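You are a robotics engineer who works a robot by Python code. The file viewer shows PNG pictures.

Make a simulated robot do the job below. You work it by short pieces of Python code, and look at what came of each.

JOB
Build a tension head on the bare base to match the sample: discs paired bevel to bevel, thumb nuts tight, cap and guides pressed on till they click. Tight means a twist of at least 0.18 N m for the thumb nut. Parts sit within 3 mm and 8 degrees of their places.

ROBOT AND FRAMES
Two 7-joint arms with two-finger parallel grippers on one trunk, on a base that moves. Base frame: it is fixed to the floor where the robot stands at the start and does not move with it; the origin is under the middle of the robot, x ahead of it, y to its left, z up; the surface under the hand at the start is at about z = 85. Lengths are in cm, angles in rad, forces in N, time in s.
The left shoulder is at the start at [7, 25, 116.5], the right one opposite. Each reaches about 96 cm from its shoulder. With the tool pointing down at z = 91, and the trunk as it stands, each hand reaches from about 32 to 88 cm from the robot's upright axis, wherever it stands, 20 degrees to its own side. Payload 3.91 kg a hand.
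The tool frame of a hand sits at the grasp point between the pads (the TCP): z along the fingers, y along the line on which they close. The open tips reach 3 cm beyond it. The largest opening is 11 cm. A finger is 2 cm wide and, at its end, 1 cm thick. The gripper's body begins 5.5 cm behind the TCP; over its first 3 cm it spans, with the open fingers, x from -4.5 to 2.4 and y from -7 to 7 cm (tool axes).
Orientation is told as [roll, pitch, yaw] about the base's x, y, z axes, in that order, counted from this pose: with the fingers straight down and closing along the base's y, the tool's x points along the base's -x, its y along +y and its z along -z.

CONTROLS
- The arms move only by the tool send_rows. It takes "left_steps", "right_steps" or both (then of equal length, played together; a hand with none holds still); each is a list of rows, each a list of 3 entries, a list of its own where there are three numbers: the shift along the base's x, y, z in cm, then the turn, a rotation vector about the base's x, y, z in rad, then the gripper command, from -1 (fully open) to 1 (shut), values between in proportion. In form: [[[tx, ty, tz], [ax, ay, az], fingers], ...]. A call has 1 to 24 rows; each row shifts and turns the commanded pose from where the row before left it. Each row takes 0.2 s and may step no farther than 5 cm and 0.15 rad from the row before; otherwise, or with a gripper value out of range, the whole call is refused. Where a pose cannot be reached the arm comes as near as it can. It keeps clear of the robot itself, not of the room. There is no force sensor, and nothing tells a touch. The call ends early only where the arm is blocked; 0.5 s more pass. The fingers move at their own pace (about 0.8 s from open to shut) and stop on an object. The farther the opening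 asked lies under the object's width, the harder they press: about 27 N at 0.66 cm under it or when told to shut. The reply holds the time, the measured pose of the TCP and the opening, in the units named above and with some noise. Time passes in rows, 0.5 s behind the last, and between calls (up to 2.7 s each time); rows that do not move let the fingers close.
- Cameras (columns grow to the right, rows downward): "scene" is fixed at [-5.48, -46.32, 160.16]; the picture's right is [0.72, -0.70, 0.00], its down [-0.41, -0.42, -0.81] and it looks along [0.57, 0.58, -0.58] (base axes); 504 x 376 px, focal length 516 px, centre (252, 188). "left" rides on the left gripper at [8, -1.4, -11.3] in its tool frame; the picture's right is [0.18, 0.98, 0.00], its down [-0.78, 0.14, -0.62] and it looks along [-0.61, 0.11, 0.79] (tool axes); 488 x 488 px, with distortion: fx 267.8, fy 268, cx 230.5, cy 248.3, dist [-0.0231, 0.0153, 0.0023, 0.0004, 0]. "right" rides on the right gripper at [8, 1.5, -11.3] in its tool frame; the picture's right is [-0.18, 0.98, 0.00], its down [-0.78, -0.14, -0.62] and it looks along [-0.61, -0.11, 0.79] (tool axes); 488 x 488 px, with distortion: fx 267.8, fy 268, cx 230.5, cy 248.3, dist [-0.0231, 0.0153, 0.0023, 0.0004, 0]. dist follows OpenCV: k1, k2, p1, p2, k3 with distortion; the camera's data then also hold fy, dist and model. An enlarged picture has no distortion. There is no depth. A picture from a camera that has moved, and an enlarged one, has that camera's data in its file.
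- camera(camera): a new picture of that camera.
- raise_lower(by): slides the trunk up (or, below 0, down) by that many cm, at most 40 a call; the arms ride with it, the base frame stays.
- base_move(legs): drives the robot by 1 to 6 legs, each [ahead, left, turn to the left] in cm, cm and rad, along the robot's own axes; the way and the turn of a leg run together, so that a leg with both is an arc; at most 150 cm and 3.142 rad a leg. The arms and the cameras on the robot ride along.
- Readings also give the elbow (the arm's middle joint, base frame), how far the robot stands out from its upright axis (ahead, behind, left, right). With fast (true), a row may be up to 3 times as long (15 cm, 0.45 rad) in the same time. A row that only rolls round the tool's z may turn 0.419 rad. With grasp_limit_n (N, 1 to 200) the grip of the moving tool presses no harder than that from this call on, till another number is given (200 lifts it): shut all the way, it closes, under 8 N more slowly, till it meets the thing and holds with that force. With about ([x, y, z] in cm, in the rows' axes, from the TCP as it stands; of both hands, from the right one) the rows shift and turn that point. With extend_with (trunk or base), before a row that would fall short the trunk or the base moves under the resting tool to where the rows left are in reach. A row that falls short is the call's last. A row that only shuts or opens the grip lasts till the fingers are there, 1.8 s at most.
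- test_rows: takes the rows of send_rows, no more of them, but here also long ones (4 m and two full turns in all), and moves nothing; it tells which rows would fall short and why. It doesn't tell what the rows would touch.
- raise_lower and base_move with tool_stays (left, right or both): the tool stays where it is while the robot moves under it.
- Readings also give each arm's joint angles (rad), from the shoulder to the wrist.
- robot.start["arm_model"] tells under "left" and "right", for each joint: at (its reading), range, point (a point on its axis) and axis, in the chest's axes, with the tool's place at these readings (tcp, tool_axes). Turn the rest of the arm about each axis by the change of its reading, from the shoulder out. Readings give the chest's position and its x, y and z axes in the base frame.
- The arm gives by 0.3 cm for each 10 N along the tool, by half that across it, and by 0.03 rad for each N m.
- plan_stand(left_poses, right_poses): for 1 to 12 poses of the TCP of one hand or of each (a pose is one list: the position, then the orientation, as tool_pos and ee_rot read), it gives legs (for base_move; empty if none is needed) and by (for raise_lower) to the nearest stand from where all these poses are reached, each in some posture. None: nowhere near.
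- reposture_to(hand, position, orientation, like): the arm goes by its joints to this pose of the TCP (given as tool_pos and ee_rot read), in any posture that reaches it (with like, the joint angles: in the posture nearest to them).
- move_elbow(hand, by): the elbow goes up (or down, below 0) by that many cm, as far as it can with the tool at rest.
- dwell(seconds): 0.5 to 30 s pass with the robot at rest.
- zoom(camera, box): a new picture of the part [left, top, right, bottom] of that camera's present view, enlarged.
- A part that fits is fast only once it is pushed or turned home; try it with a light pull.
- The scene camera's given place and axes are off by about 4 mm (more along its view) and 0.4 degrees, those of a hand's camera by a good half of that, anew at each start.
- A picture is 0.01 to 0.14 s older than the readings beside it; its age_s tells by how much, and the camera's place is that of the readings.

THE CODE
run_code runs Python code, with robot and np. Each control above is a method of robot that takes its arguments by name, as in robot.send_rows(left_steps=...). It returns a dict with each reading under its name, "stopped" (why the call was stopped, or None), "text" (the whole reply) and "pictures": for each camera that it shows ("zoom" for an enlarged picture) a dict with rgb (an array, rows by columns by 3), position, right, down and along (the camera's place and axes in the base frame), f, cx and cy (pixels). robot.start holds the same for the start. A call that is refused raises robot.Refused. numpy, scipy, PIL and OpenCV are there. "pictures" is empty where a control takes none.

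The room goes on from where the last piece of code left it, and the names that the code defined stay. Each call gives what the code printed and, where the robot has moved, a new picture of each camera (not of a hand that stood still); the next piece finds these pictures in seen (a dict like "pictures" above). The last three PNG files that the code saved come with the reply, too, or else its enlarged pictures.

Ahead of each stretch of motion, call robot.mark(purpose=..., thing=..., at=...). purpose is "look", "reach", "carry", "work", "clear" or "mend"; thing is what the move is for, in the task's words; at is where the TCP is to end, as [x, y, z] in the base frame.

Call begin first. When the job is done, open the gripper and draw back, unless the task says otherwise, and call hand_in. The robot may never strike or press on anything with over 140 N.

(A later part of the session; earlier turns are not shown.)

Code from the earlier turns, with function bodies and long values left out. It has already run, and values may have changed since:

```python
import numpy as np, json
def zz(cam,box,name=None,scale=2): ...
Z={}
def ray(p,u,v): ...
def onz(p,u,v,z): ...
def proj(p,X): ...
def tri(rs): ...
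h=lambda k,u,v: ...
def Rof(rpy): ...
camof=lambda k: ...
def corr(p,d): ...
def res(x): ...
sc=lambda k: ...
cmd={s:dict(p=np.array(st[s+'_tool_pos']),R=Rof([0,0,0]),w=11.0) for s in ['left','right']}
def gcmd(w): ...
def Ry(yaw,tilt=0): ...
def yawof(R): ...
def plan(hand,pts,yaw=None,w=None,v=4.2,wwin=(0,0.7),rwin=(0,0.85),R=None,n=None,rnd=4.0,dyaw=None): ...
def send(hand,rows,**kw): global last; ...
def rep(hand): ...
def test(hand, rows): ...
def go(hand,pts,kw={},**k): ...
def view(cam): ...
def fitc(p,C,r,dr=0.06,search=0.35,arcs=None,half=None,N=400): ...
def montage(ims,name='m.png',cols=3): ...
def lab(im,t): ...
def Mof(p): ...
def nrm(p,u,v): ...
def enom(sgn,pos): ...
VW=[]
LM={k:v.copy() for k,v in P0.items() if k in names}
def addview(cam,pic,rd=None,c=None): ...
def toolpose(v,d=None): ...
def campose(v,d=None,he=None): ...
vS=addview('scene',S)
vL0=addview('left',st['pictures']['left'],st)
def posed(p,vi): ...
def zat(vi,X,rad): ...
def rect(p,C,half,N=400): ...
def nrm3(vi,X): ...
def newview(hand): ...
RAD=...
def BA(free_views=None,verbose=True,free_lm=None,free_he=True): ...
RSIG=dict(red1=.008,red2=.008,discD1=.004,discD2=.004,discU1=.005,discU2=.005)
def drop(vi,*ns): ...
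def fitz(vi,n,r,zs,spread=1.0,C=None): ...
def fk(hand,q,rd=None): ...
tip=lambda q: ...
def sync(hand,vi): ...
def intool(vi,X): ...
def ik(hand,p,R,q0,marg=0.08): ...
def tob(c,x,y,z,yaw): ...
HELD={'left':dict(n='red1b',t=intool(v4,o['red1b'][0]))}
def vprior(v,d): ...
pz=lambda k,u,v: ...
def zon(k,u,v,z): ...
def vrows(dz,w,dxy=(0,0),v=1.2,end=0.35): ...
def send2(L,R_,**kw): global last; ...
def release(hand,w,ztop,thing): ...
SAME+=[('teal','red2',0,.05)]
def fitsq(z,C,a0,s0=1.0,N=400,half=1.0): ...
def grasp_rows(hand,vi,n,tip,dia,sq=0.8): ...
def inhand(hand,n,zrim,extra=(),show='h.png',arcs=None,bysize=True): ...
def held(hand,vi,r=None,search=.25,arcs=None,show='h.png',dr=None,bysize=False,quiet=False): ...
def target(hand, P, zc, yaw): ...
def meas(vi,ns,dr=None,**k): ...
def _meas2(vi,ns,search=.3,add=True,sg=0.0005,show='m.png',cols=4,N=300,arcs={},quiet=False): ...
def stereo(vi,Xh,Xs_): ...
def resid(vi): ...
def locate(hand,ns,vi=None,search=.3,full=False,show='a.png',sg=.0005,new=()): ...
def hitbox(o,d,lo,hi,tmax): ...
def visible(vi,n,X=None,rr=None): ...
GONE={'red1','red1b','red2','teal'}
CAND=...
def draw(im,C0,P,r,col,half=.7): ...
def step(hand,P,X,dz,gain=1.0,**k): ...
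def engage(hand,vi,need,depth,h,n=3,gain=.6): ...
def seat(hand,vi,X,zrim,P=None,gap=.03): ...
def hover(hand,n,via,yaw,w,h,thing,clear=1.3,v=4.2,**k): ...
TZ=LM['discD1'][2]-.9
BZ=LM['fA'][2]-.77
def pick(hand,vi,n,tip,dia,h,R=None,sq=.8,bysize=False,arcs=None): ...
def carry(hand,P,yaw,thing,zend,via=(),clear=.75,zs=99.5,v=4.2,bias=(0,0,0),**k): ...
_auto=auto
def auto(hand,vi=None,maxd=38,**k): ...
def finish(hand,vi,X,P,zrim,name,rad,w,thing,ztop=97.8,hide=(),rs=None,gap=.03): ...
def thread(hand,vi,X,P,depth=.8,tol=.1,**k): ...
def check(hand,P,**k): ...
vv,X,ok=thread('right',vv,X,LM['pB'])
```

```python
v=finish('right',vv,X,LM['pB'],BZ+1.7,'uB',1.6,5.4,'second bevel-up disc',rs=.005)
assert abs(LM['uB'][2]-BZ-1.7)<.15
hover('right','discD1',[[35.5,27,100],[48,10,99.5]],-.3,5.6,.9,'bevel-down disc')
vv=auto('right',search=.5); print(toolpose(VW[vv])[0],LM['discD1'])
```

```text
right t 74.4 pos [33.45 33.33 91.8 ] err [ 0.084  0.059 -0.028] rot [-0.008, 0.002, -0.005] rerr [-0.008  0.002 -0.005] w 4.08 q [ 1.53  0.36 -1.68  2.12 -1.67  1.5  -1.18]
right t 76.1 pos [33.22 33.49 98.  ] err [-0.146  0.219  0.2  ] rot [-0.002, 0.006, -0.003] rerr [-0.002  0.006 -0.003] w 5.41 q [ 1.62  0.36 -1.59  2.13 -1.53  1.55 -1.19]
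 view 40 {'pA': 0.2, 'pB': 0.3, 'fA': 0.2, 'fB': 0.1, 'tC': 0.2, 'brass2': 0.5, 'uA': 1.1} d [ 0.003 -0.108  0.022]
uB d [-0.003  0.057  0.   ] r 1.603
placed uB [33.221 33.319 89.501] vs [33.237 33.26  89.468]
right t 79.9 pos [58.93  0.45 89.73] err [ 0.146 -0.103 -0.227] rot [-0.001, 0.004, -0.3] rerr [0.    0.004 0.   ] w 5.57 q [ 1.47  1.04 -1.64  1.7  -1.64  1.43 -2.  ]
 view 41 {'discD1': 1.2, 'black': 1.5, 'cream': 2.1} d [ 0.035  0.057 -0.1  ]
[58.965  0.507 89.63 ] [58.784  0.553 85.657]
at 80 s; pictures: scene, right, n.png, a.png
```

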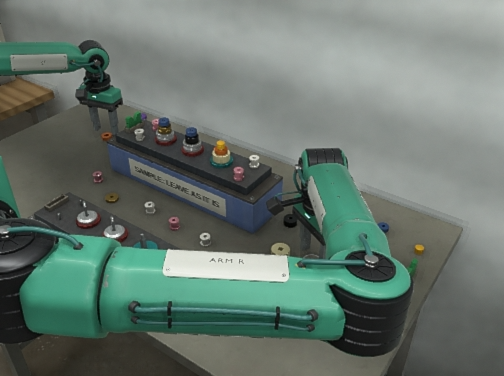

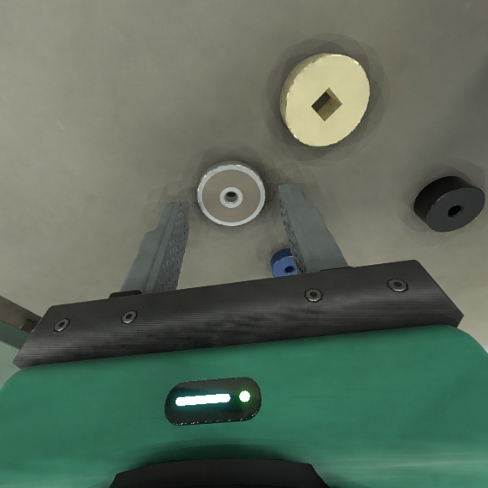

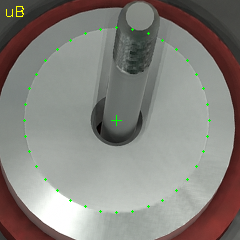

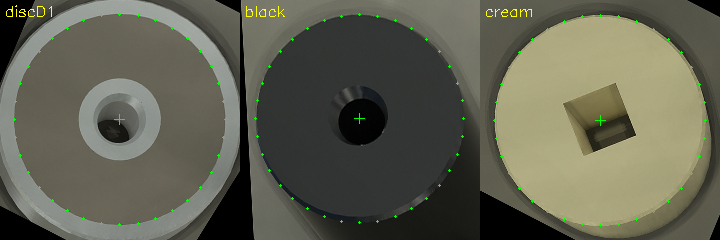

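```python
v=pick('right',vv,'discD1',.15,4.2,.9,bysize=True)
carry('right',LM['pA'],0.0,'bevel-down disc',BZ+2.6,via=[[48,10,100]],bias=(0,.08,0))
vv,X=check('right',LM['pA'],bysize=True)
vv,X,ok=thread('right',vv,X,LM['pA']); print(ok)
```

```text
right t 81.4 pos [58.77  0.57 87.99] err [-0.014  0.017  0.083] rot [-0.001, 0.004, -0.3] rerr [0.    0.004 0.   ] w 4.03 q [ 1.45  1.03 -1.65  1.69 -1.66  1.4  -2.  ]
 view 42 {'cream': 0.2} d [0.084 0.026 0.06 ]
held discD1 world [58.805  0.599 85.716] tool [ 0.039 -0.009  2.334] moved [ 0.048 -0.012 -0.059] r 1.808 dz by size 0.060
grip ok True tips over table 0.29
right t 86.0 pos [31.42 41.69 97.32] err [-0.303 -0.026  0.143] rot [-0.003, 0.001, 0.003] rerr [-0.003  0.001  0.003] w 4.05 q [ 1.61  0.14 -1.6   1.97 -1.55  1.54 -1.13]
 view 43 {'pB': 0.3, 'fB': 1.0, 'tC': 0.5, 'kNL': 0.2, 'uB': 0.7} d [-0.097  0.04  -0.135]
held discD1 world [31.281 41.719 94.86 ] tool [ 0.039 -0.008  2.325] moved [ 0.001  0.001 -0.008] r 1.801 dz by size 0.008
off [ 0.404 -0.091 -1.666]
right t 86.7 pos [31.68 41.61 96.5 ] err [-0.326 -0.042 -0.161] rot [-0.003, 0.001, 0.003] rerr [-0.003  0.001  0.003] w 4.05 q [ 1.6   0.14 -1.61  1.96 -1.56  1.53 -1.14]
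 view 44 {'pB': 0.5, 'fB': 1.1, 'tC': 0.3, 'kNL': 0.2, 'uB': 0.9} d [0.004 0.043 0.046]
  asked [ 0.283 -0.064 -0.516] got [ 0.362 -0.078 -0.639] off [ 0.042 -0.013 -1.027] slip [-0. -0.  0.]
right t 87.9 pos [31.79 41.58 95.61] err [ 0.085 -0.066 -0.009] rot [-0.001, 0.001, 0.001] rerr [-0.001  0.001  0.001] w 4.05 q [ 1.59  0.14 -1.62  1.96 -1.58  1.52 -1.14]
 view 45 {'pB': 0.6, 'fB': 0.8, 'tC': 0.2, 'uB': 0.5} d [-0.022 -0.033  0.078]
held discD1 world [31.727 41.537 93.362] tool [ 0.039 -0.008  2.325] moved [-0.  0. -0.] r 1.800 dz by size 0.003
off [-0.042  0.09  -0.169] short 0.07
True
at 88 s; pictures: scene, right, a.png, h.png
```

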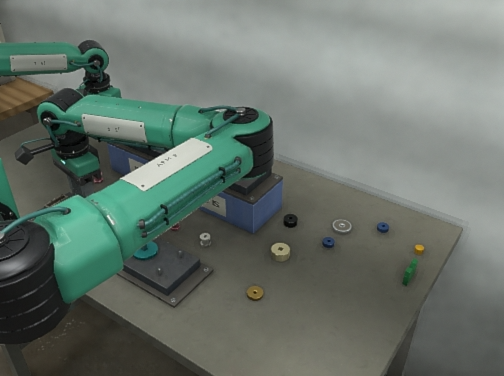

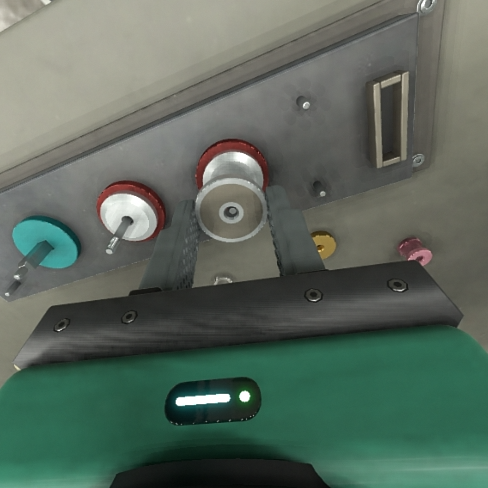

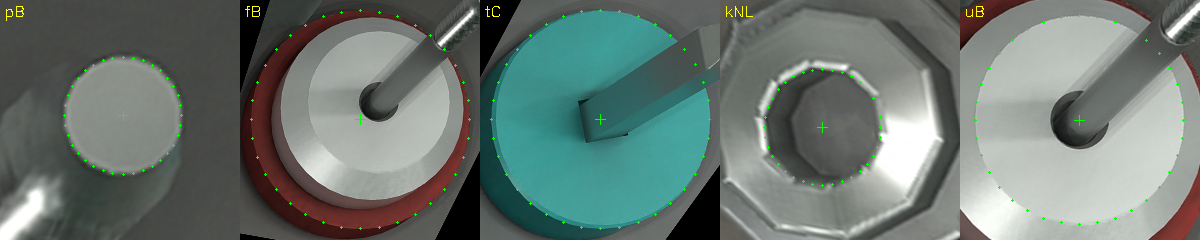

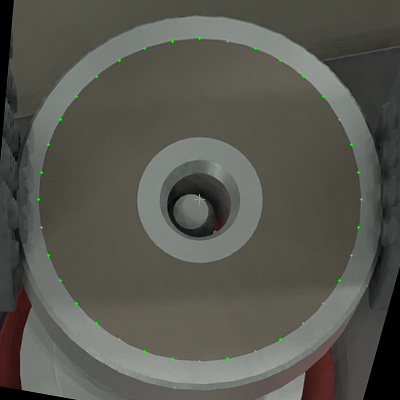

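```python
v=finish('right',vv,X,LM['pA'],BZ+2.6,'dA',1.8,5.4,'bevel-down disc',rs=.004,hide=['uA','fA'])
assert abs(LM['dA'][2]-BZ-2.6)<.15
hover('right','discD2',[[34,36,100],[48,10,100]],-.5,5.6,.9,'second bevel-down disc')
vv=auto('right',search=.5); print(toolpose(VW[vv])[0],LM['discD2'])
```

```text
right t 89.2 pos [31.69 41.59 92.92] err [-0.057 -0.002  0.197] rot [-0.001, 0.001, 0.003] rerr [-0.001  0.001  0.003] w 4.05 q [ 1.56  0.14 -1.68  1.96 -1.63  1.48 -1.14]
right t 90.8 pos [31.79 41.58 98.04] err [ 0.043 -0.012  0.24 ] rot [-0.003, 0.001, 0.003] rerr [-0.003  0.001  0.003] w 5.47 q [ 1.63  0.14 -1.59  1.96 -1.53  1.54 -1.14]
 view 46 {'pA': 0.3, 'pB': 0.2, 'fB': 1.0, 'tC': 0.3, 'kNL': 0.2, 'pink2': 0.9, 'uB': 0.6} d [ 0.015  0.014 -0.009]
dA d [-0.029 -0.048  0.   ] r 1.795
placed dA [31.678 41.575 90.313] vs [31.685 41.628 90.368]
right t 95.4 pos [72.38  3.38 89.93] err [-0.047  0.125 -0.027] rot [-0.001, 0.002, -0.499] rerr [0.    0.002 0.001] w 5.54 q [ 1.48  0.73 -1.61  1.13 -1.59  1.45 -2.05]
 view 47 {'discD2': 1.6, 'nut1': 1.8} d [ 0.017  0.058 -0.077]
[72.397  3.438 89.853] [72.427  3.255 85.655]
at 95 s; pictures: scene, right, n.png, a.png
```

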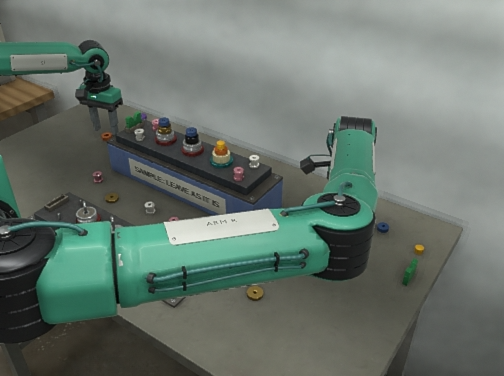

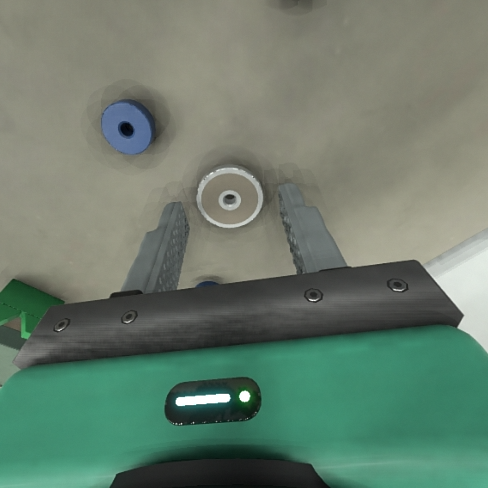

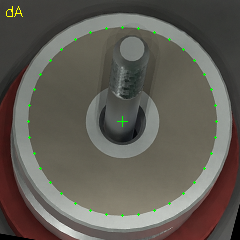

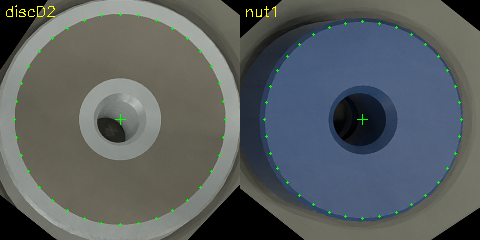

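```python
v=pick('right',vv,'discD2',.12,4.2,.9,bysize=True)
carry('right',LM['pB'],0.0,'second bevel-down disc',BZ+2.6,via=[[48,10,100]],bias=(.1,.08,0))
vv,X=check('right',LM['pB'],bysize=True)
vv,X,ok=thread('right',vv,X,LM['pB']); print(ok)
```

```text
right t 97.4 pos [72.36  3.07 87.82] err [-0.067 -0.185 -0.057] rot [-0.001, 0.0, -0.499] rerr [-0.001  0.     0.001] w 4.06 q [ 1.45  0.72 -1.61  1.11 -1.6   1.42 -2.06]
 view 48 {'nut1': 0.2} d [ 0.116 -0.008  0.01 ]
held discD2 world [72.411  3.087 85.509] tool [ 0.068 -0.007  2.321] moved [ 0.069 -0.009  0.147] r 1.780 dz by size -0.147
grip ok True tips over table 0.07
right t 102.0 pos [33.42 33.57 97.01] err [ 0.014  0.223 -0.148] rot [-0.001, 0.005, 0.004] rerr [-0.001  0.005  0.004] w 4.06 q [ 1.61  0.36 -1.62  2.12 -1.56  1.52 -1.2 ]
 drop dA 3.0
 view 49 {'pA': 1.5, 'tC': 0.1, 'brass2': 0.5, 'dA': 2.5} d [ 0.076  0.049 -0.021]
held discD2 world [33.428 33.606 94.648] tool [ 0.056 -0.01   2.341] moved [-0.012 -0.002  0.02 ] r 1.797 dz by size -0.020
off [-0.191 -0.346 -1.461]
right t 102.7 pos [33.43 33.1  96.7 ] err [ 0.158 -0.005 -0.146] rot [-0.001, 0.005, 0.004] rerr [-0.001  0.005  0.004] w 4.06 q [ 1.6   0.37 -1.62  2.13 -1.56  1.52 -1.2 ]
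 drop dA 2.7
 drop dA 2.8
 view 50 {'pA': 0.1, 'tC': 0.1, 'brass2': 0.1} d [-0.062  0.102 -0.02 ]
  asked [-0.134 -0.242 -0.311] got [-0.125 -0.419 -0.309] off [-0.066  0.073 -1.153] slip [-0. -0. -0.]
right t 103.8 pos [33.3  33.28 95.8 ] err [-0.035  0.042  0.173] rot [-0.001, 0.005, 0.004] rerr [-0.001  0.005  0.004] w 4.06 q [ 1.59  0.36 -1.63  2.13 -1.58  1.51 -1.19]
 drop dA 2.8
 drop dA 2.7
 view 51 {'pA': 0.4, 'tC': 0.3, 'brass2': 0.4} d [-0.049  0.019  0.007]
held discD2 world [33.183 33.286 93.466] tool [ 0.056 -0.01   2.341] moved [-0. -0. -0.] r 1.800 dz by size 0.003
off [ 0.054 -0.026 -0.28 ] short 0.18
True
at 104 s; pictures: scene, right, a.png, h.png
```

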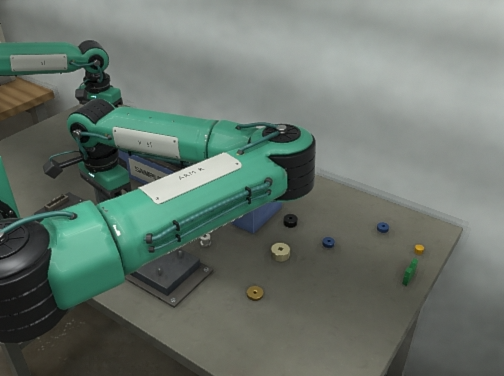

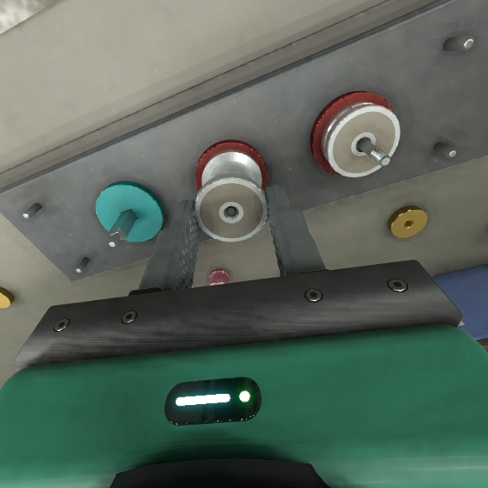

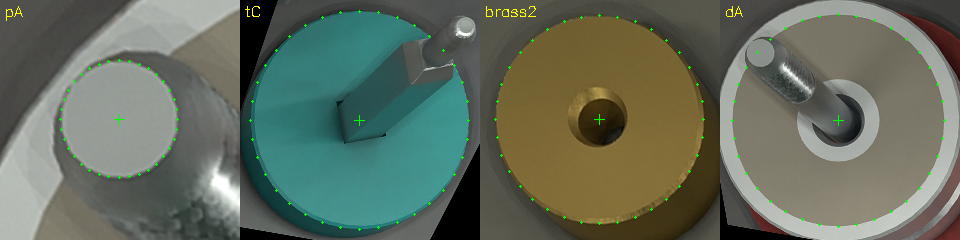

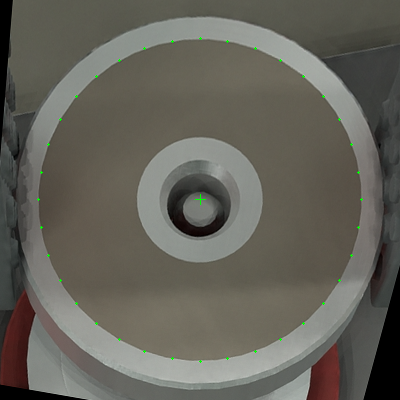

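```python
import time
meas(vv,['dA'],search=.1,show=None); SAME.append(('dA','fA',1.83,.03))
BA(free_views=[vv],free_lm=['dA'],free_he=False); print(LM['dA'])
v=finish('right',vv,X,LM['pB'],BZ+2.6,'dB',1.8,5.4,'second bevel-down disc',rs=.004,hide=['uB','fB'],gap=0)
SAME.append(('dB','dA',0,.02))
t0=time.time(); BA(); print(time.time()-t0, LM['dA'],LM['dB'],LM['fA'],LM['pA'],LM['pB'],LM['pC'])
assert abs(LM['dB'][2]-BZ-2.6)<.15
sync('right',v)
hover('right','brass1',[[35,27,99.5]],0.0,4.6,.8,'brass weight')
vv=auto('right',search=.5); print(toolpose(VW[vv])[0],LM['brass1'])
```

```text
dA d [-0.004  0.03   0.   ] r 1.805
BA n 6 rms 0.32 worst [(51, 'pA', 0.8), (51, 'dA', 0.6), (49, 'dA', 0.4), (46, 'dA', 0.3)] depth [(46, 'dA', -1.0), (49, 'dA', -0.4), (51, 'tC', -0.2)]
[31.66  41.581 90.354]
right t 105.0 pos [33.33 33.34 92.8 ] err [0.051 0.056 0.093] rot [-0.002, 0.001, 0.003] rerr [-0.002  0.001  0.003] w 4.06 q [ 1.54  0.36 -1.68  2.13 -1.66  1.48 -1.19]
right t 106.7 pos [33.51 33.37 97.93] err [0.231 0.086 0.13 ] rot [-0.002, 0.003, 0.003] rerr [-0.002  0.003  0.003] w 5.37 q [ 1.62  0.36 -1.6   2.13 -1.54  1.54 -1.2 ]
 view 52 {'pA': 0.6, 'pB': 0.3, 'tC': 0.3, 'brass2': 0.2, 'dA': 0.7} d [-0.127 -0.026 -0.018]
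dB d [-0.059 -0.019  0.   ] r 1.801
placed dB [33.173 33.242 90.382] vs [33.237 33.26  90.368]
BA n 275 rms 0.28 worst [(9, 'nPL', 1.3), (0, 'nPL', 1.1), (0, 'kNL', 1.1), (0, 'kNR', 1.1)] depth [(0, 'discD2', -2.3), (0, 'discD1', -1.8), (4, 'discD1', -1.2)]
 HE [ 0.004 -0.186 -0.042  0.005 -0.002  0.   ] [0.022 0.025 0.048 0.001 0.001 0.001] [-0.053  0.005  0.448  0.003  0.    -0.002]
0.5585758686065674 [31.675 41.583 90.364] [33.188 33.239 90.369] [31.756 41.606 88.54 ] [31.705 41.627 93.196] [33.248 33.257 93.192] [34.788 24.891 92.521]
right t 110.2 pos [44.64  2.89 89.63] err [ 0.198  0.034 -0.227] rot [-0.005, 0.003, 0.004] rerr [-0.005  0.003  0.004] w 4.66 q [ 1.48  1.21 -1.7   2.16 -1.72  1.42 -1.99]
 view 53 {'kFR': 0.3, 'brass1': 0.1} d [-0.071 -0.153 -0.097]
[44.569  2.737 89.533] [44.442  2.856 85.517]
at 110 s; pictures: scene, right, n.png, a.png
```

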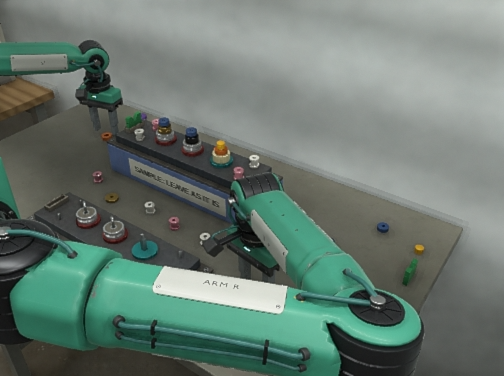

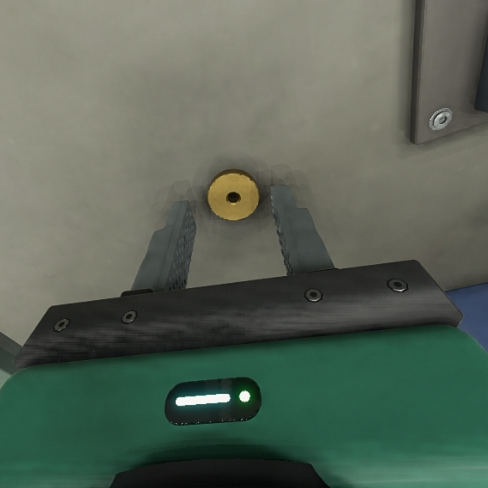

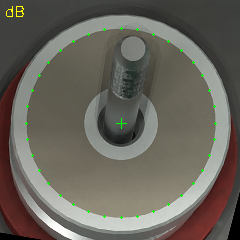

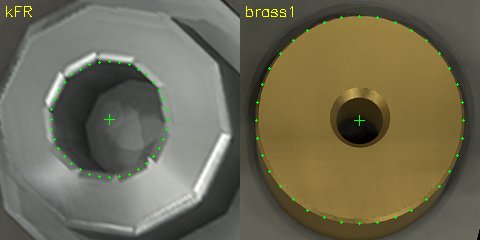

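```python
v=pick('right',vv,'brass1',.15,3.2,.75)
p,R=toolpose(VW[v]); C=p+R@HELD['right']['t']; z=zat(v,C,2.0)
ims=[]
for rr,dz in [(1.6,0),(1.55,.05),(.46,.05)]:
    X_,r_,im=fitc(z,C+[0,0,dz],rr,dr=.02,search=.1,N=500,half=1.8 if rr>1 else .7); ims.append(im); print(rr,X_,r_)
montage(ims,'a.png')
```

```text
right t 111.5 pos [44.26  2.79 88.08] err [-0.182 -0.066  0.173] rot [-0.005, 0.004, 0.004] rerr [-0.005  0.004  0.004] w 3.07 q [ 1.45  1.2  -1.71  2.16 -1.75  1.39 -1.98]
 view 54 {'kFR': 0.1} d [-0.043  0.068  0.005]
held brass1 world [44.524  2.836 85.517] tool [-0.313 -0.009  2.567] moved [-0.307 -0.023 -0.001] r 1.562 dz by size -0.332
grip ok True tips over table 0.33
1.6 [44.482  2.842 85.517] 1.598582553368558
1.55 [44.493  2.841 85.567] 1.5579527327689293
0.46 [44.493  2.842 85.567] 0.4611082682577564
at 112 s; pictures: scene, right, h.png, a.png
```

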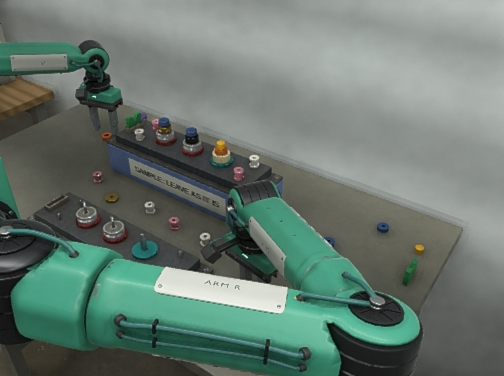

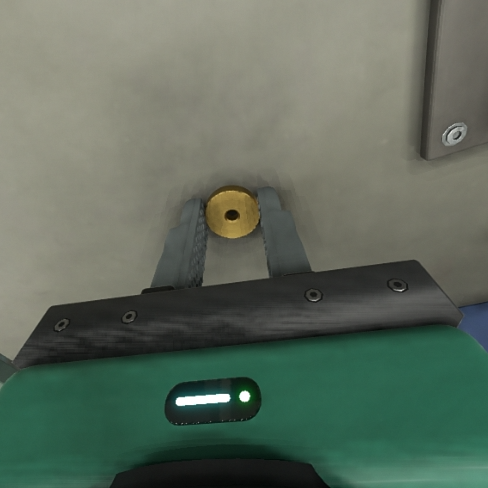

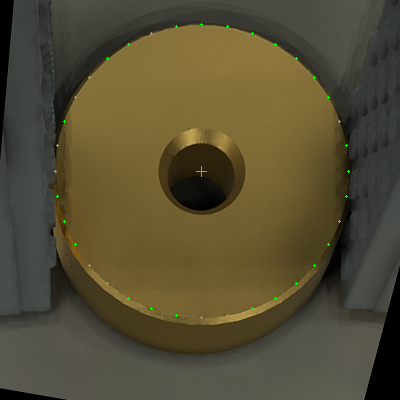

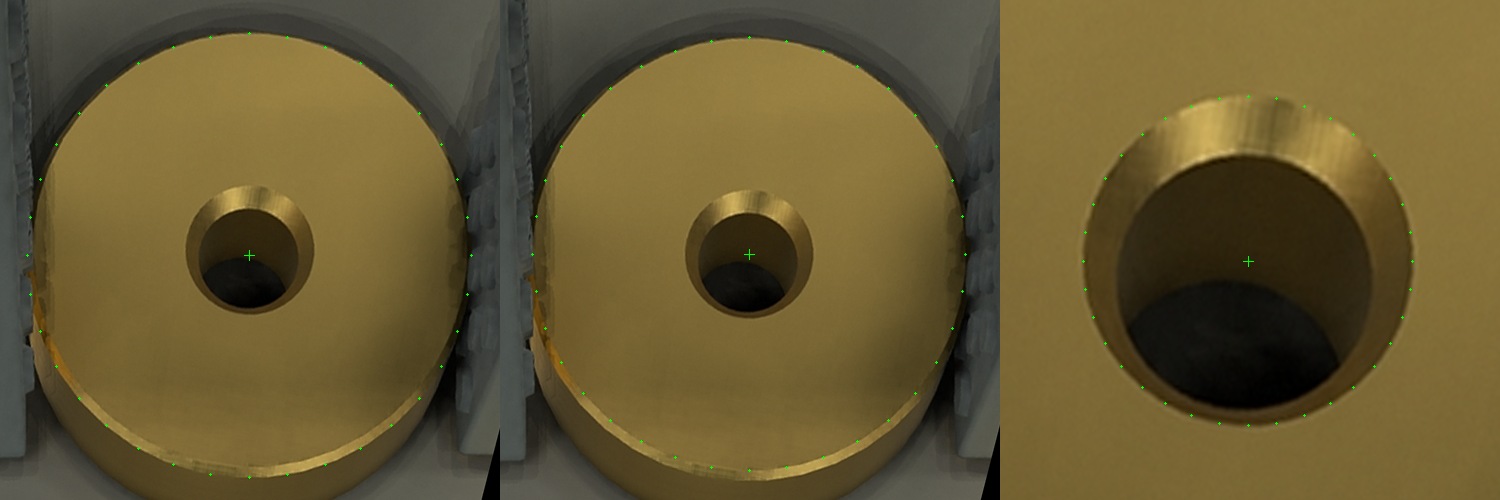

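```python
RAD['brassT']=1.56; RAD['holeT']=.46
HELD['right']=dict(n='holeT',t=intool(v,np.array([44.487,2.842,85.557])),h=.8,R=1.6)
carry('right',LM['pA'],0.0,'brass weight',BZ+3.4,bias=(.1,.05,0))
vv,X=check('right',LM['pA'],dr=0)
vv,X,ok=thread('right',vv,X,LM['pA'],dr=0); print(ok)
```

```text
right t 115.7 pos [31.46 41.65 97.31] err [-0.068 -0.031  0.037] rot [-0.004, 0.001, 0.003] rerr [-0.004  0.001  0.003] w 3.06 q [ 1.63  0.14 -1.62  1.97 -1.54  1.51 -1.13]
 view 55 {'pB': 0.2, 'tC': 0.6, 'kNL': 0.3, 'dB': 1.2} d [-0.061  0.033 -0.013]
held holeT world [31.691 41.671 94.77 ] tool [-0.293 -0.005  2.527] moved [-0.016 -0.002 -0.   ] r 0.460 dz by size 0.000
off [ 0.014 -0.044 -1.573]
right t 116.5 pos [31.65 41.53 96.71] err [ 0.112 -0.12  -0.04 ] rot [-0.004, 0.001, 0.003] rerr [-0.004  0.001  0.003] w 3.06 q [ 1.62  0.14 -1.63  1.96 -1.55  1.51 -1.14]
 view 56 {'pB': 0.5, 'tC': 0.5, 'kNL': 0.0, 'dB': 0.9} d [-0.078  0.077  0.003]
  asked [ 0.01  -0.031 -0.523] got [ 0.172 -0.076 -0.584] off [-0.158  0.032 -0.989] slip [-0. -0.  0.]
right t 117.2 pos [31.43 41.56 96.7 ] err [-0.013 -0.109 -0.01 ] rot [-0.004, 0.001, 0.003] rerr [-0.004  0.001  0.003] w 3.06 q [ 1.62  0.14 -1.63  1.97 -1.55  1.51 -1.13]
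 view 57 {'pB': 0.2, 'tC': 0.3, 'kNL': 0.2, 'dB': 0.9} d [ 0.065  0.057 -0.014]
  asked [-0.095  0.019 -0.04 ] got [-0.079  0.008 -0.027] off [-0.079  0.024 -0.963] slip [ 0. -0.  0.]
right t 118.4 pos [31.43 41.71 95.64] err [-0.025  0.081 -0.084] rot [-0.004, 0.001, 0.003] rerr [-0.004  0.001  0.003] w 3.06 q [ 1.6   0.13 -1.64  1.96 -1.57  1.5  -1.13]
 view 58 {'pB': 0.3, 'tC': 0.2, 'kNL': 0.1, 'dB': 0.6} d [0.033 0.001 0.031]
held holeT world [31.754 41.697 93.144] tool [-0.293 -0.006  2.527] moved [-0. -0.  0.] r 0.460 dz by size 0.000
off [-0.05  -0.07   0.052] short -0.05
True
at 118 s; pictures: scene, right, a.png, h.png
```

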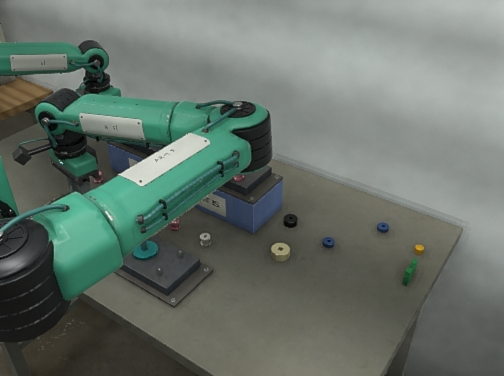

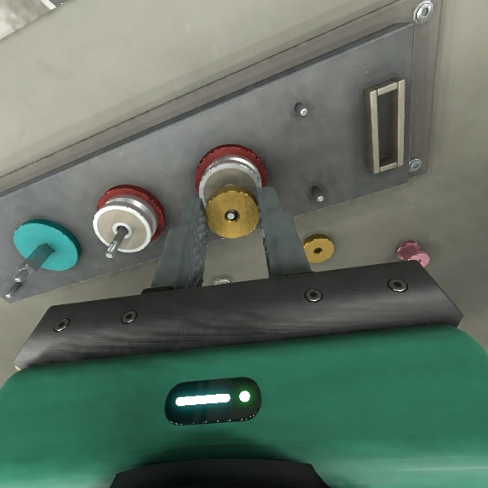

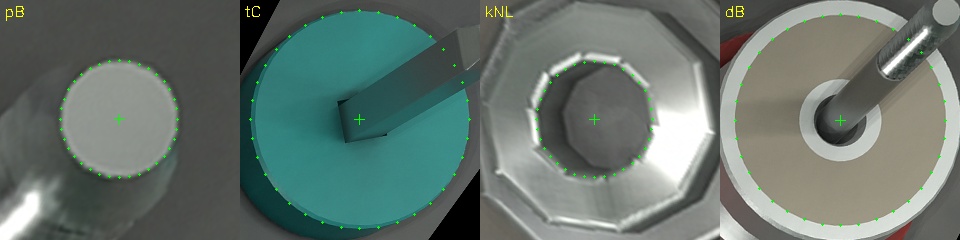

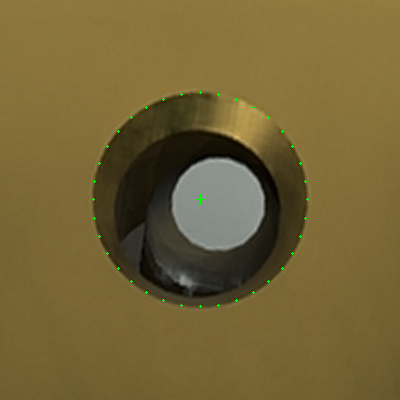

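```python
v=finish('right',vv,X,LM['pA'],BZ+3.4,'bA',1.56,4.4,'brass weight',hide=['dA'],gap=0,ztop=97.5)
assert abs(LM['bA'][2]-BZ-3.4)<.15
P=LM['brass2']; robot.mark(purpose='reach',thing='second brass weight',at=[41.7,48.9,87.9])
go('right',[[P[0]-1,P[1]-.7,98],[P[0],P[1],TZ+.8+1.3+3]],yaw=.1,w=4.6,rnd=4,v=3.5)
vv=auto('right',search=.5); print(toolpose(VW[vv])[0],LM['brass2'])
```

```text
right t 119.3 pos [31.41 41.55 93.84] err [-0.028 -0.126  0.145] rot [-0.002, -0.002, 0.001] rerr [-0.002 -0.002  0.001] w 3.06 q [ 1.58  0.14 -1.67  1.96 -1.61  1.48 -1.13]
right t 120.8 pos [31.47 41.44 97.44] err [ 0.032 -0.236 -0.06 ] rot [-0.004, 0.0, 0.001] rerr [-0.004 -0.     0.001] w 4.37 q [ 1.62  0.14 -1.62  1.97 -1.54  1.52 -1.13]
 view 59 {'pA': 0.2, 'pB': 0.3, 'tC': 0.1, 'kNL': 0.4, 'dB': 1.0} d [ 0.025  0.01  -0.089]
bA d [-0.017 -0.021  0.   ] r 1.545
placed bA [31.69  41.605 91.163] vs [31.705 41.627 91.168]
right t 122.7 pos [41.65 48.77 90.16] err [-0.066  0.031  0.303] rot [-0.002, 0.002, 0.102] rerr [-0.002  0.002  0.002] w 4.55 q [ 1.52  0.02 -1.69  1.53 -1.62  1.45 -1.54]
 drop pink2 3.6
 view 60 {'kFL': 0.1, 'white2': 0.3, 'brass2': 0.2} d [ 0.019 -0.059  0.059]
[41.669 48.711 90.219] [41.716 48.739 85.517]
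at 123 s; pictures: scene, right, n.png, a.png
```

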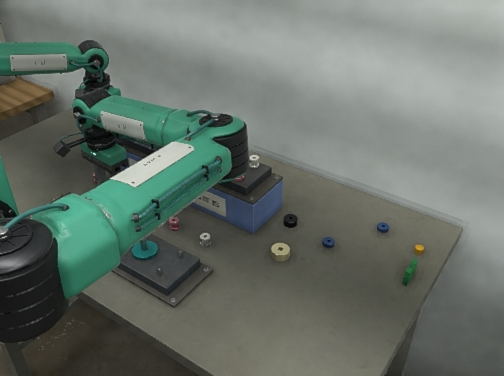

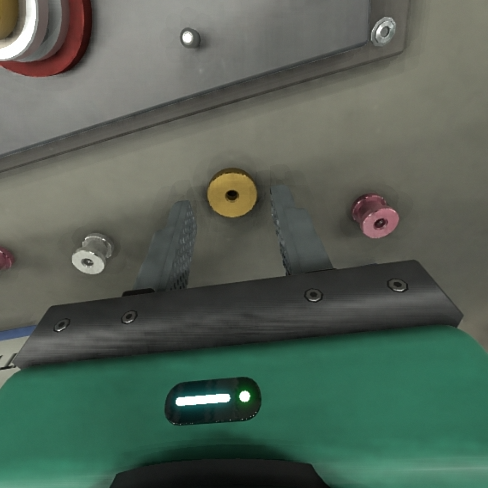

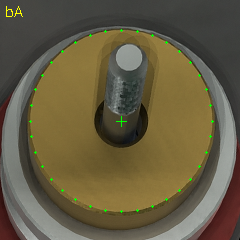

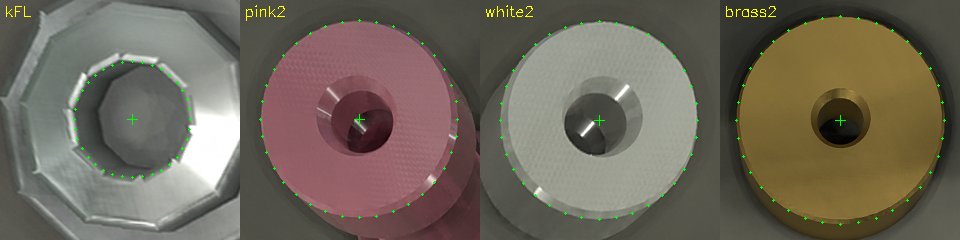

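```python
meas(vv,['pink2'],search=.1,show=None); BA(verbose=False)
def rim2hole(hand,v,rr,bev,hole,h,show='a.png'):
    # depth from the outer rim's size, centre from the hole's bevel
    p,R=toolpose(VW[v]); C=p+R@HELD[hand]['t']; z=zat(v,C,rr+.4); cp=campose(VW[v])[0]
    X1,r1,i1=fitc(z,C,rr,dr=.02,search=.1,N=400,half=rr+.2); X1s=cp+(X1-cp)*rr/r1
    X2,r2,i2=fitc(z,X1s+[0,0,bev],hole,dr=.02,search=.08,N=400,half=.7); montage([i1,i2],show)
    print('rim',X1,'r %.3f'%r1,'by size',X1s,'hole',X2,'r %.3f'%r2)
    RAD['holeT']=hole; HELD[hand]=dict(n='holeT',t=intool(v,X2),h=h,R=rr); print(HELD[hand]['t']); return X1s[2]-X1[2]
v=pick('right',vv,'brass2',.15,3.2,.75)
d=rim2hole('right',v,1.6,.04,.46,.8,'b.png'); assert abs(d)<.15
P=LM['pA']; tg=target('right',P,P[2]+.75+.8,.1); p=cmd['right']['p']
robot.mark(purpose='carry',thing='second brass weight',at=[31.7,41.6,94.5])
go('right',[[p[0],p[1],99],[tg[0]+.3,tg[1]+.2,99.5],tg],rnd=4,v=3.5)
vv,X=check('right',LM['pA'],dr=0)
vv,X,ok=thread('right',vv,X,LM['pA'],dr=0); print(ok)
```

```text
pink2 d [0.045 0.047 0.   ] r 1.102
right t 124.3 pos [41.69 48.93 88.  ] err [-0.009  0.194  0.093] rot [0.001, 0.001, 0.102] rerr [0.001 0.001 0.002] w 3.07 q [ 1.49  0.01 -1.71  1.52 -1.65  1.42 -1.54]
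 view 61 {'white2': 0.2} d [-0.048  0.    -0.033]
held brass2 world [41.685 48.942 85.527] tool [-0.045  0.005  2.439] moved [-0.044  0.007 -0.   ] r 1.586 dz by size -0.121
grip ok True tips over table 0.21
rim [41.687 48.944 85.527] r 1.588 by size [41.747 48.94  85.425] hole [41.763 48.943 85.465] r 0.461
[-0.123 -0.002  2.501]
right t 126.7 pos [31.65 41.63 96.98] err [ 0.076  0.019 -0.278] rot [0.0, 0.001, 0.102] rerr [-0.     0.001  0.002] w 3.07 q [ 1.63  0.14 -1.62  1.96 -1.54  1.51 -1.24]
 view 62 {'pB': 0.1, 'tC': 0.2, 'kNL': 0.2, 'dB': 0.3} d [-0.048  0.023  0.035]
held holeT world [31.72  41.661 94.514] tool [-0.123 -0.003  2.501] moved [ 0.    -0.001  0.   ] r 0.460 dz by size 0.000
off [-0.024 -0.039 -1.307]
right t 127.6 pos [31.72 41.56 96.66] err [ 0.163 -0.024 -0.341] rot [0.0, 0.003, 0.102] rerr [-0.     0.003  0.002] w 3.07 q [ 1.63  0.14 -1.63  1.96 -1.54  1.51 -1.24]
 view 63 {'pB': 0.4, 'tC': 0.4, 'kNL': 0.2, 'dB': 0.2} d [-0.144  0.003  0.091]
  asked [-0.017 -0.027 -0.257] got [-0.026 -0.089 -0.264] off [ 0.002  0.05  -1.043] slip [-0.    -0.001 -0.   ]
right t 128.6 pos [31.64 41.69 96.04] err [0.063 0.102 0.332] rot [0.0, 0.003, 0.102] rerr [-0.     0.003  0.002] w 3.07 q [ 1.62  0.14 -1.64  1.96 -1.56  1.5  -1.24]
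 view 64 {'pB': 0.1, 'tC': 0.2, 'kNL': 0.3, 'dB': 0.3} d [ 0.017 -0.159 -0.05 ]
held holeT world [31.774 41.538 93.488] tool [-0.123 -0.004  2.501] moved [-0.    -0.001 -0.   ] r 0.460 dz by size 0.000
off [-0.077  0.084 -0.281] short 0.28
False
at 129 s; pictures: scene, right, b.png, a.png, h.png
```

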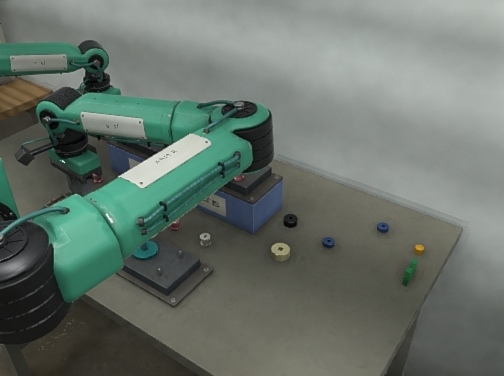

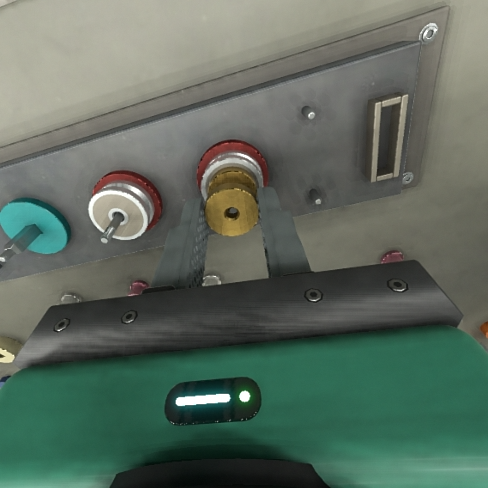

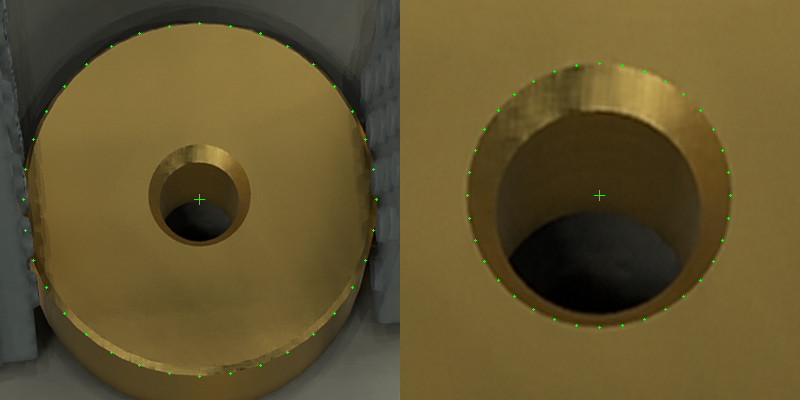

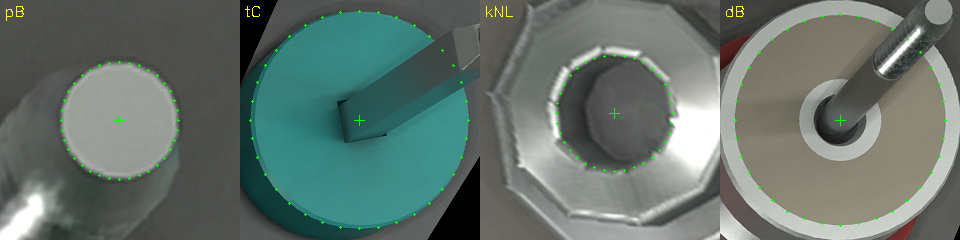

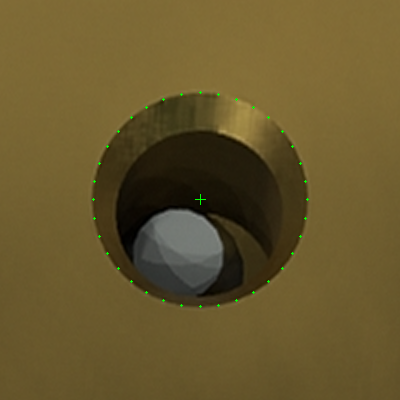

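```python
v=finish('right',vv,X,LM['pA'],BZ+4.2,'b2A',1.56,4.4,'second brass weight',hide=['bA'],gap=0,ztop=97.5)
print(LM['black'],LM['SwhiteR'],LM['SpinkR'],LM['Ssc1'],LM['Ssc2'],LM['cream'])
for n,u,v_,z in [('plateFR',368,444,93.7),('plateBR',613,226,93.7),('blockFR',308,314,95.8),('blockBR',517,143,95.8),('boxFR',364,695,TZ),('boxBR',601,484,TZ)]:
    print(n,onz(posed(Z['t1'],vS),u/2,v_/2,z))
Z['t3']['vi']=vL0; Z['t1']['vi']=vS
print(tri([pz('t1',613,226),pz('t3',754,776)]),tri([pz('t1',368,444),pz('t3',637,269)]),tri([pz('t1',308,314),pz('t3',722,329)]),tri([pz('t1',517,143),pz('t3',808,768)]))
for yw in [-1.39,-1.2,-.9,.18]:
    print(yw,test('right',plan('right',[[34,36,101],[48,10,101],[65.4,11.5,101],[65.4,12.5,88.6]],yaw=yw)))
```

```text
right t 129.5 pos [31.65 41.42 94.45] err [ 0.032 -0.152 -0.019] rot [0.001, 0.001, 0.102] rerr [0.001 0.001 0.002] w 3.07 q [ 1.6   0.14 -1.66  1.97 -1.59  1.48 -1.23]
right t 131.0 pos [31.53 41.7  97.3 ] err [-0.088  0.128 -0.2  ] rot [0.001, 0.001, 0.102] rerr [0.001 0.001 0.002] w 4.47 q [ 1.63  0.14 -1.61  1.96 -1.53  1.51 -1.24]
 view 65 {'pA': 0.3, 'pB': 0.4, 'tC': 0.2, 'kNL': 0.2, 'dB': 0.0} d [-0.002 -0.006  0.048]
b2A d [-0.019 -0.059  0.   ] r 1.549
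placed b2A [31.68  41.563 91.962] vs [31.696 41.622 91.968]
[65.416 12.453 86.354] [64.549 23.264 97.994] [58.677 22.175 97.994] [57.684 17.011 93.802] [67.349 18.778 93.802] [56.074  6.961 86.588]
plateFR [56.624 15.465 93.7  ]
plateBR [68.214 17.697 93.7  ]
blockFR [57.438 18.45  95.8  ]
blockBR [66.975 20.166 95.8  ]
boxFR [57.109 16.051 84.757]
boxBR [68.326 17.812 84.757]
(array([68.552, 17.988, 93.397]), [0.001, 0.001]) (array([56.884, 15.81 , 93.347]), [0.065, 0.065]) (array([57.426, 18.494, 95.768]), [0.041, 0.041]) (array([67.068, 20.207, 95.76 ]), [0.038, 0.038])
-1.39 every row is in reach
-1.2 every row is in reach
-0.9 every row is in reach
0.18 every row is in reach
at 131 s; pictures: scene, right, a.png, n.png
```

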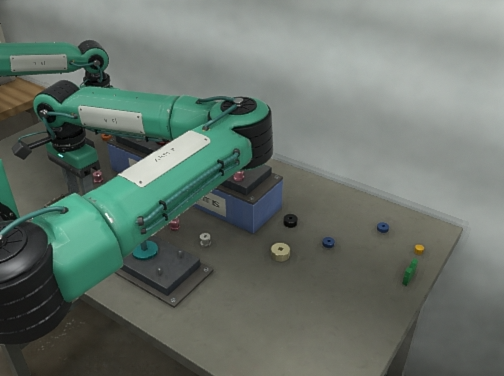

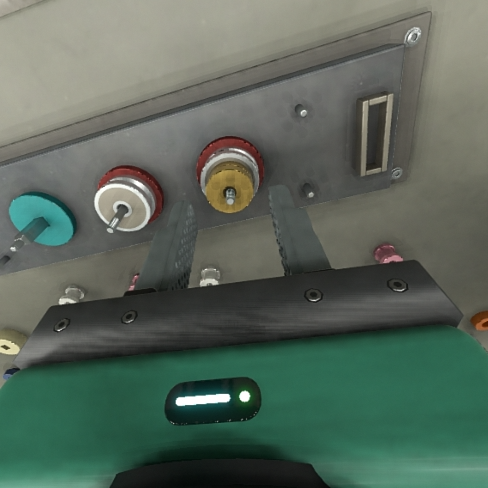

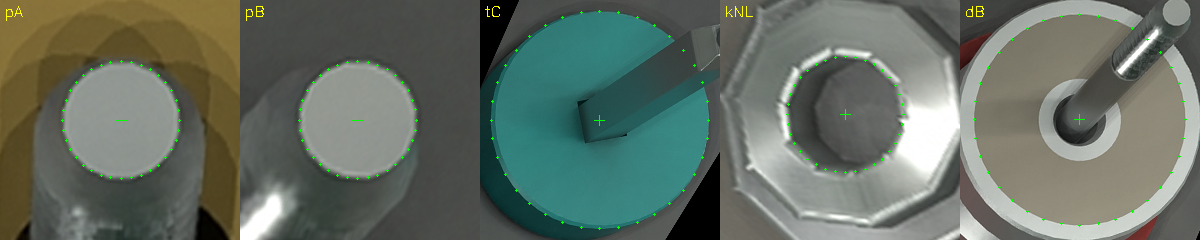

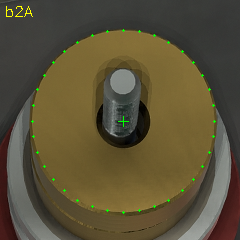

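```python
P=LM['black']; robot.mark(purpose='reach',thing='black spacer',at=[65.4,12.5,88.5])
go('right',[[34,36,100.5],[49,9,101],[P[0],P[1]-1.5,101],[P[0],P[1],TZ+1.6+1.5+3]],yaw=-1.0,w=4.6,rnd=5,rwin=(0,.7))
vv=auto('right',search=.5); print(toolpose(VW[vv])[0],LM['black'])
zz('scene',[225,125,345,240],'b.png');
```

```text
right t 135.5 pos [65.2  12.31 90.61] err [-0.216 -0.143 -0.247] rot [-0.002, 0.006, -0.998] rerr [0.004 0.005 0.002] w 4.54 q [ 1.52  0.72 -1.66  1.43 -1.59  1.44 -1.24]
 view 66 {'black': 0.5, 'cream': 0.4} d [0.104 0.084 0.083]
[65.304 12.394 90.693] [65.416 12.453 86.354]
at 136 s; pictures: scene, right, a.png, b.png
```

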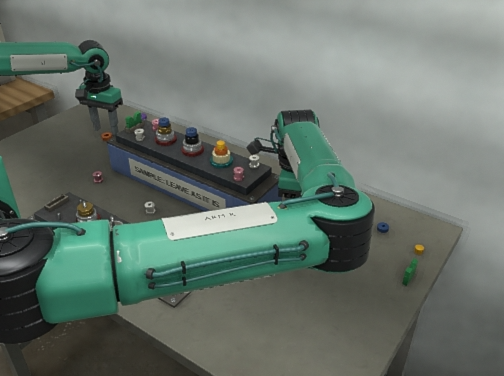

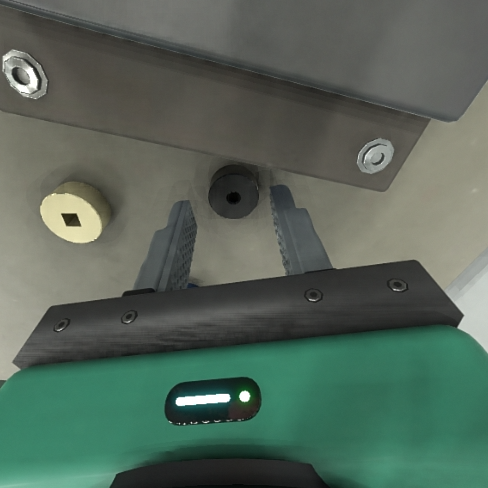

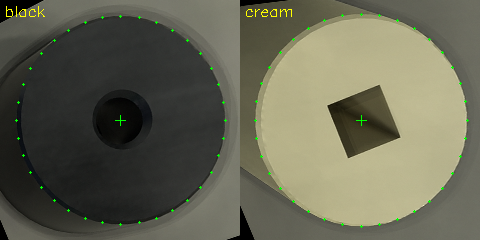

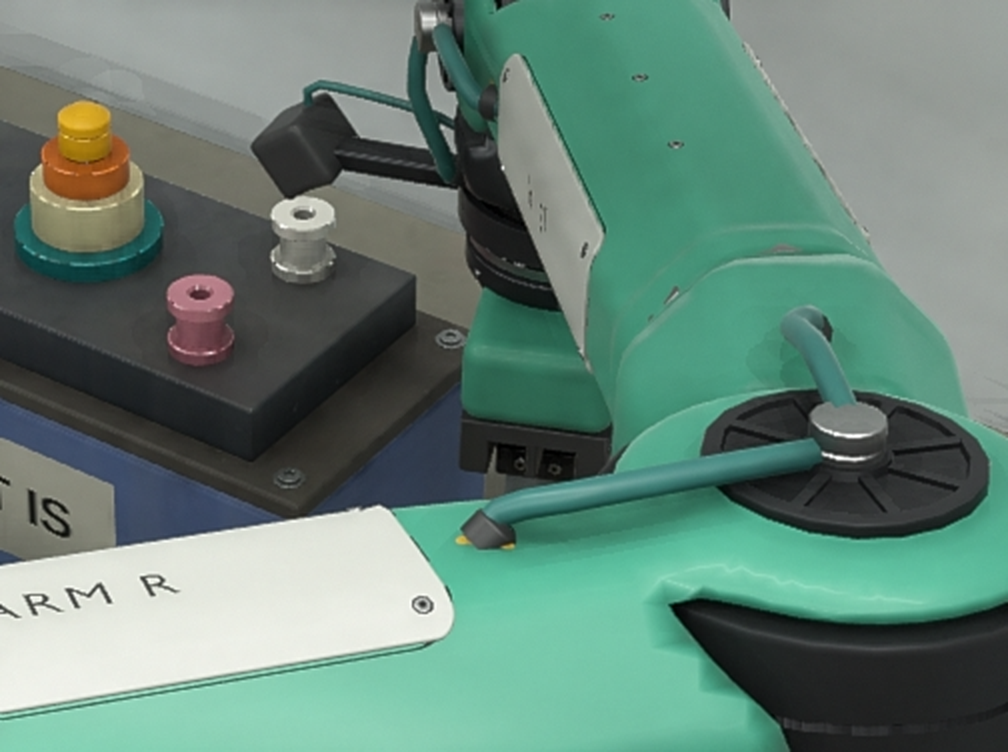

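```python
zb=zz('scene',[225,125,345,240]); qb=posed(zb,vS); cp,M=campose(VW[vv]); print(cp,proj(qb,cp)*2)
for s in [1.2,1.5]:
  for d0 in [0,-.3]:
    C=np.array([cp+M@[a*s,b*s,d0-c*2*s] for a in(-1,1) for b in(-1,1) for c in(0,1)])
    print(s,d0,np.round(proj(qb,C)*2).tolist(),C[:,2].min())
print(C, LM['SwhiteR'])
```

```text
[ 62.303  19.571 101.716] [[334.834 185.539]]
1.2 0 [[294.0, 217.0], [252.0, 157.0], [349.0, 190.0], [307.0, 130.0], [321.0, 181.0], [281.0, 122.0], [376.0, 154.0], [335.0, 95.0]] 100.97988983542648
1.2 -0.3 [[288.0, 209.0], [247.0, 150.0], [343.0, 183.0], [302.0, 122.0], [316.0, 174.0], [275.0, 115.0], [371.0, 147.0], [330.0, 87.0]] 101.21775694590114
1.5 0 [[283.0, 224.0], [231.0, 150.0], [352.0, 191.0], [300.0, 115.0], [318.0, 180.0], [267.0, 107.0], [386.0, 147.0], [335.0, 72.0]] 100.79586307090592
1.5 -0.3 [[278.0, 217.0], [226.0, 143.0], [347.0, 184.0], [294.0, 108.0], [313.0, 173.0], [262.0, 99.0], [381.0, 139.0], [330.0, 65.0]] 101.03373018138058
[[ 60.388  20.259 101.046]
 [ 59.693  21.95  103.425]
 [ 61.311  18.066 102.874]
 [ 60.616  19.757 105.253]
 [ 63.157  21.414 101.034]
 [ 62.462  23.105 103.412]
 [ 64.079  19.221 102.862]
 [ 63.384  20.912 105.24 ]] [64.549 23.264 97.994]
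at 136 s; pictures: 869_zoom.png
```

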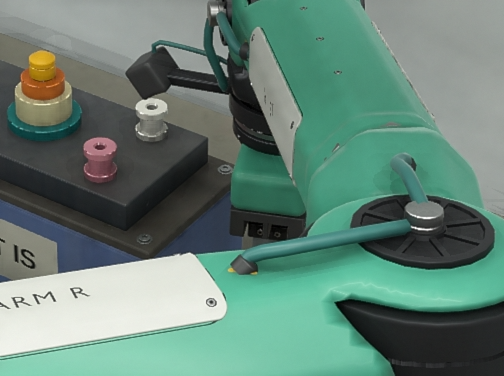

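```python
v=pick('right',vv,'black',.7,3.2,1.55)
d=rim2hole('right',v,1.6,.04,.46,1.6,'b.png')
```

```text
right t 137.1 pos [65.67 12.47 88.56] err [0.254 0.017 0.103] rot [-0.004, 0.006, -0.998] rerr [0.003 0.007 0.002] w 3.1 q [ 1.49  0.7  -1.67  1.4  -1.61  1.41 -1.25]
 view 67 {'cream': 0.1} d [-0.031 -0.036  0.019]
held black world [65.574 12.526 86.354] tool [0.1   0.001 2.226] moved [ 0.112 -0.005  0.001] r 1.594 dz by size -0.050
grip ok True tips over table 0.82
rim [65.578 12.525 86.354] r 1.596 by size [65.585 12.509 86.323] hole [65.588 12.502 86.363] r 0.459
[ 0.072 -0.     2.217]
at 137 s; pictures: scene, right, h.png, b.png
```

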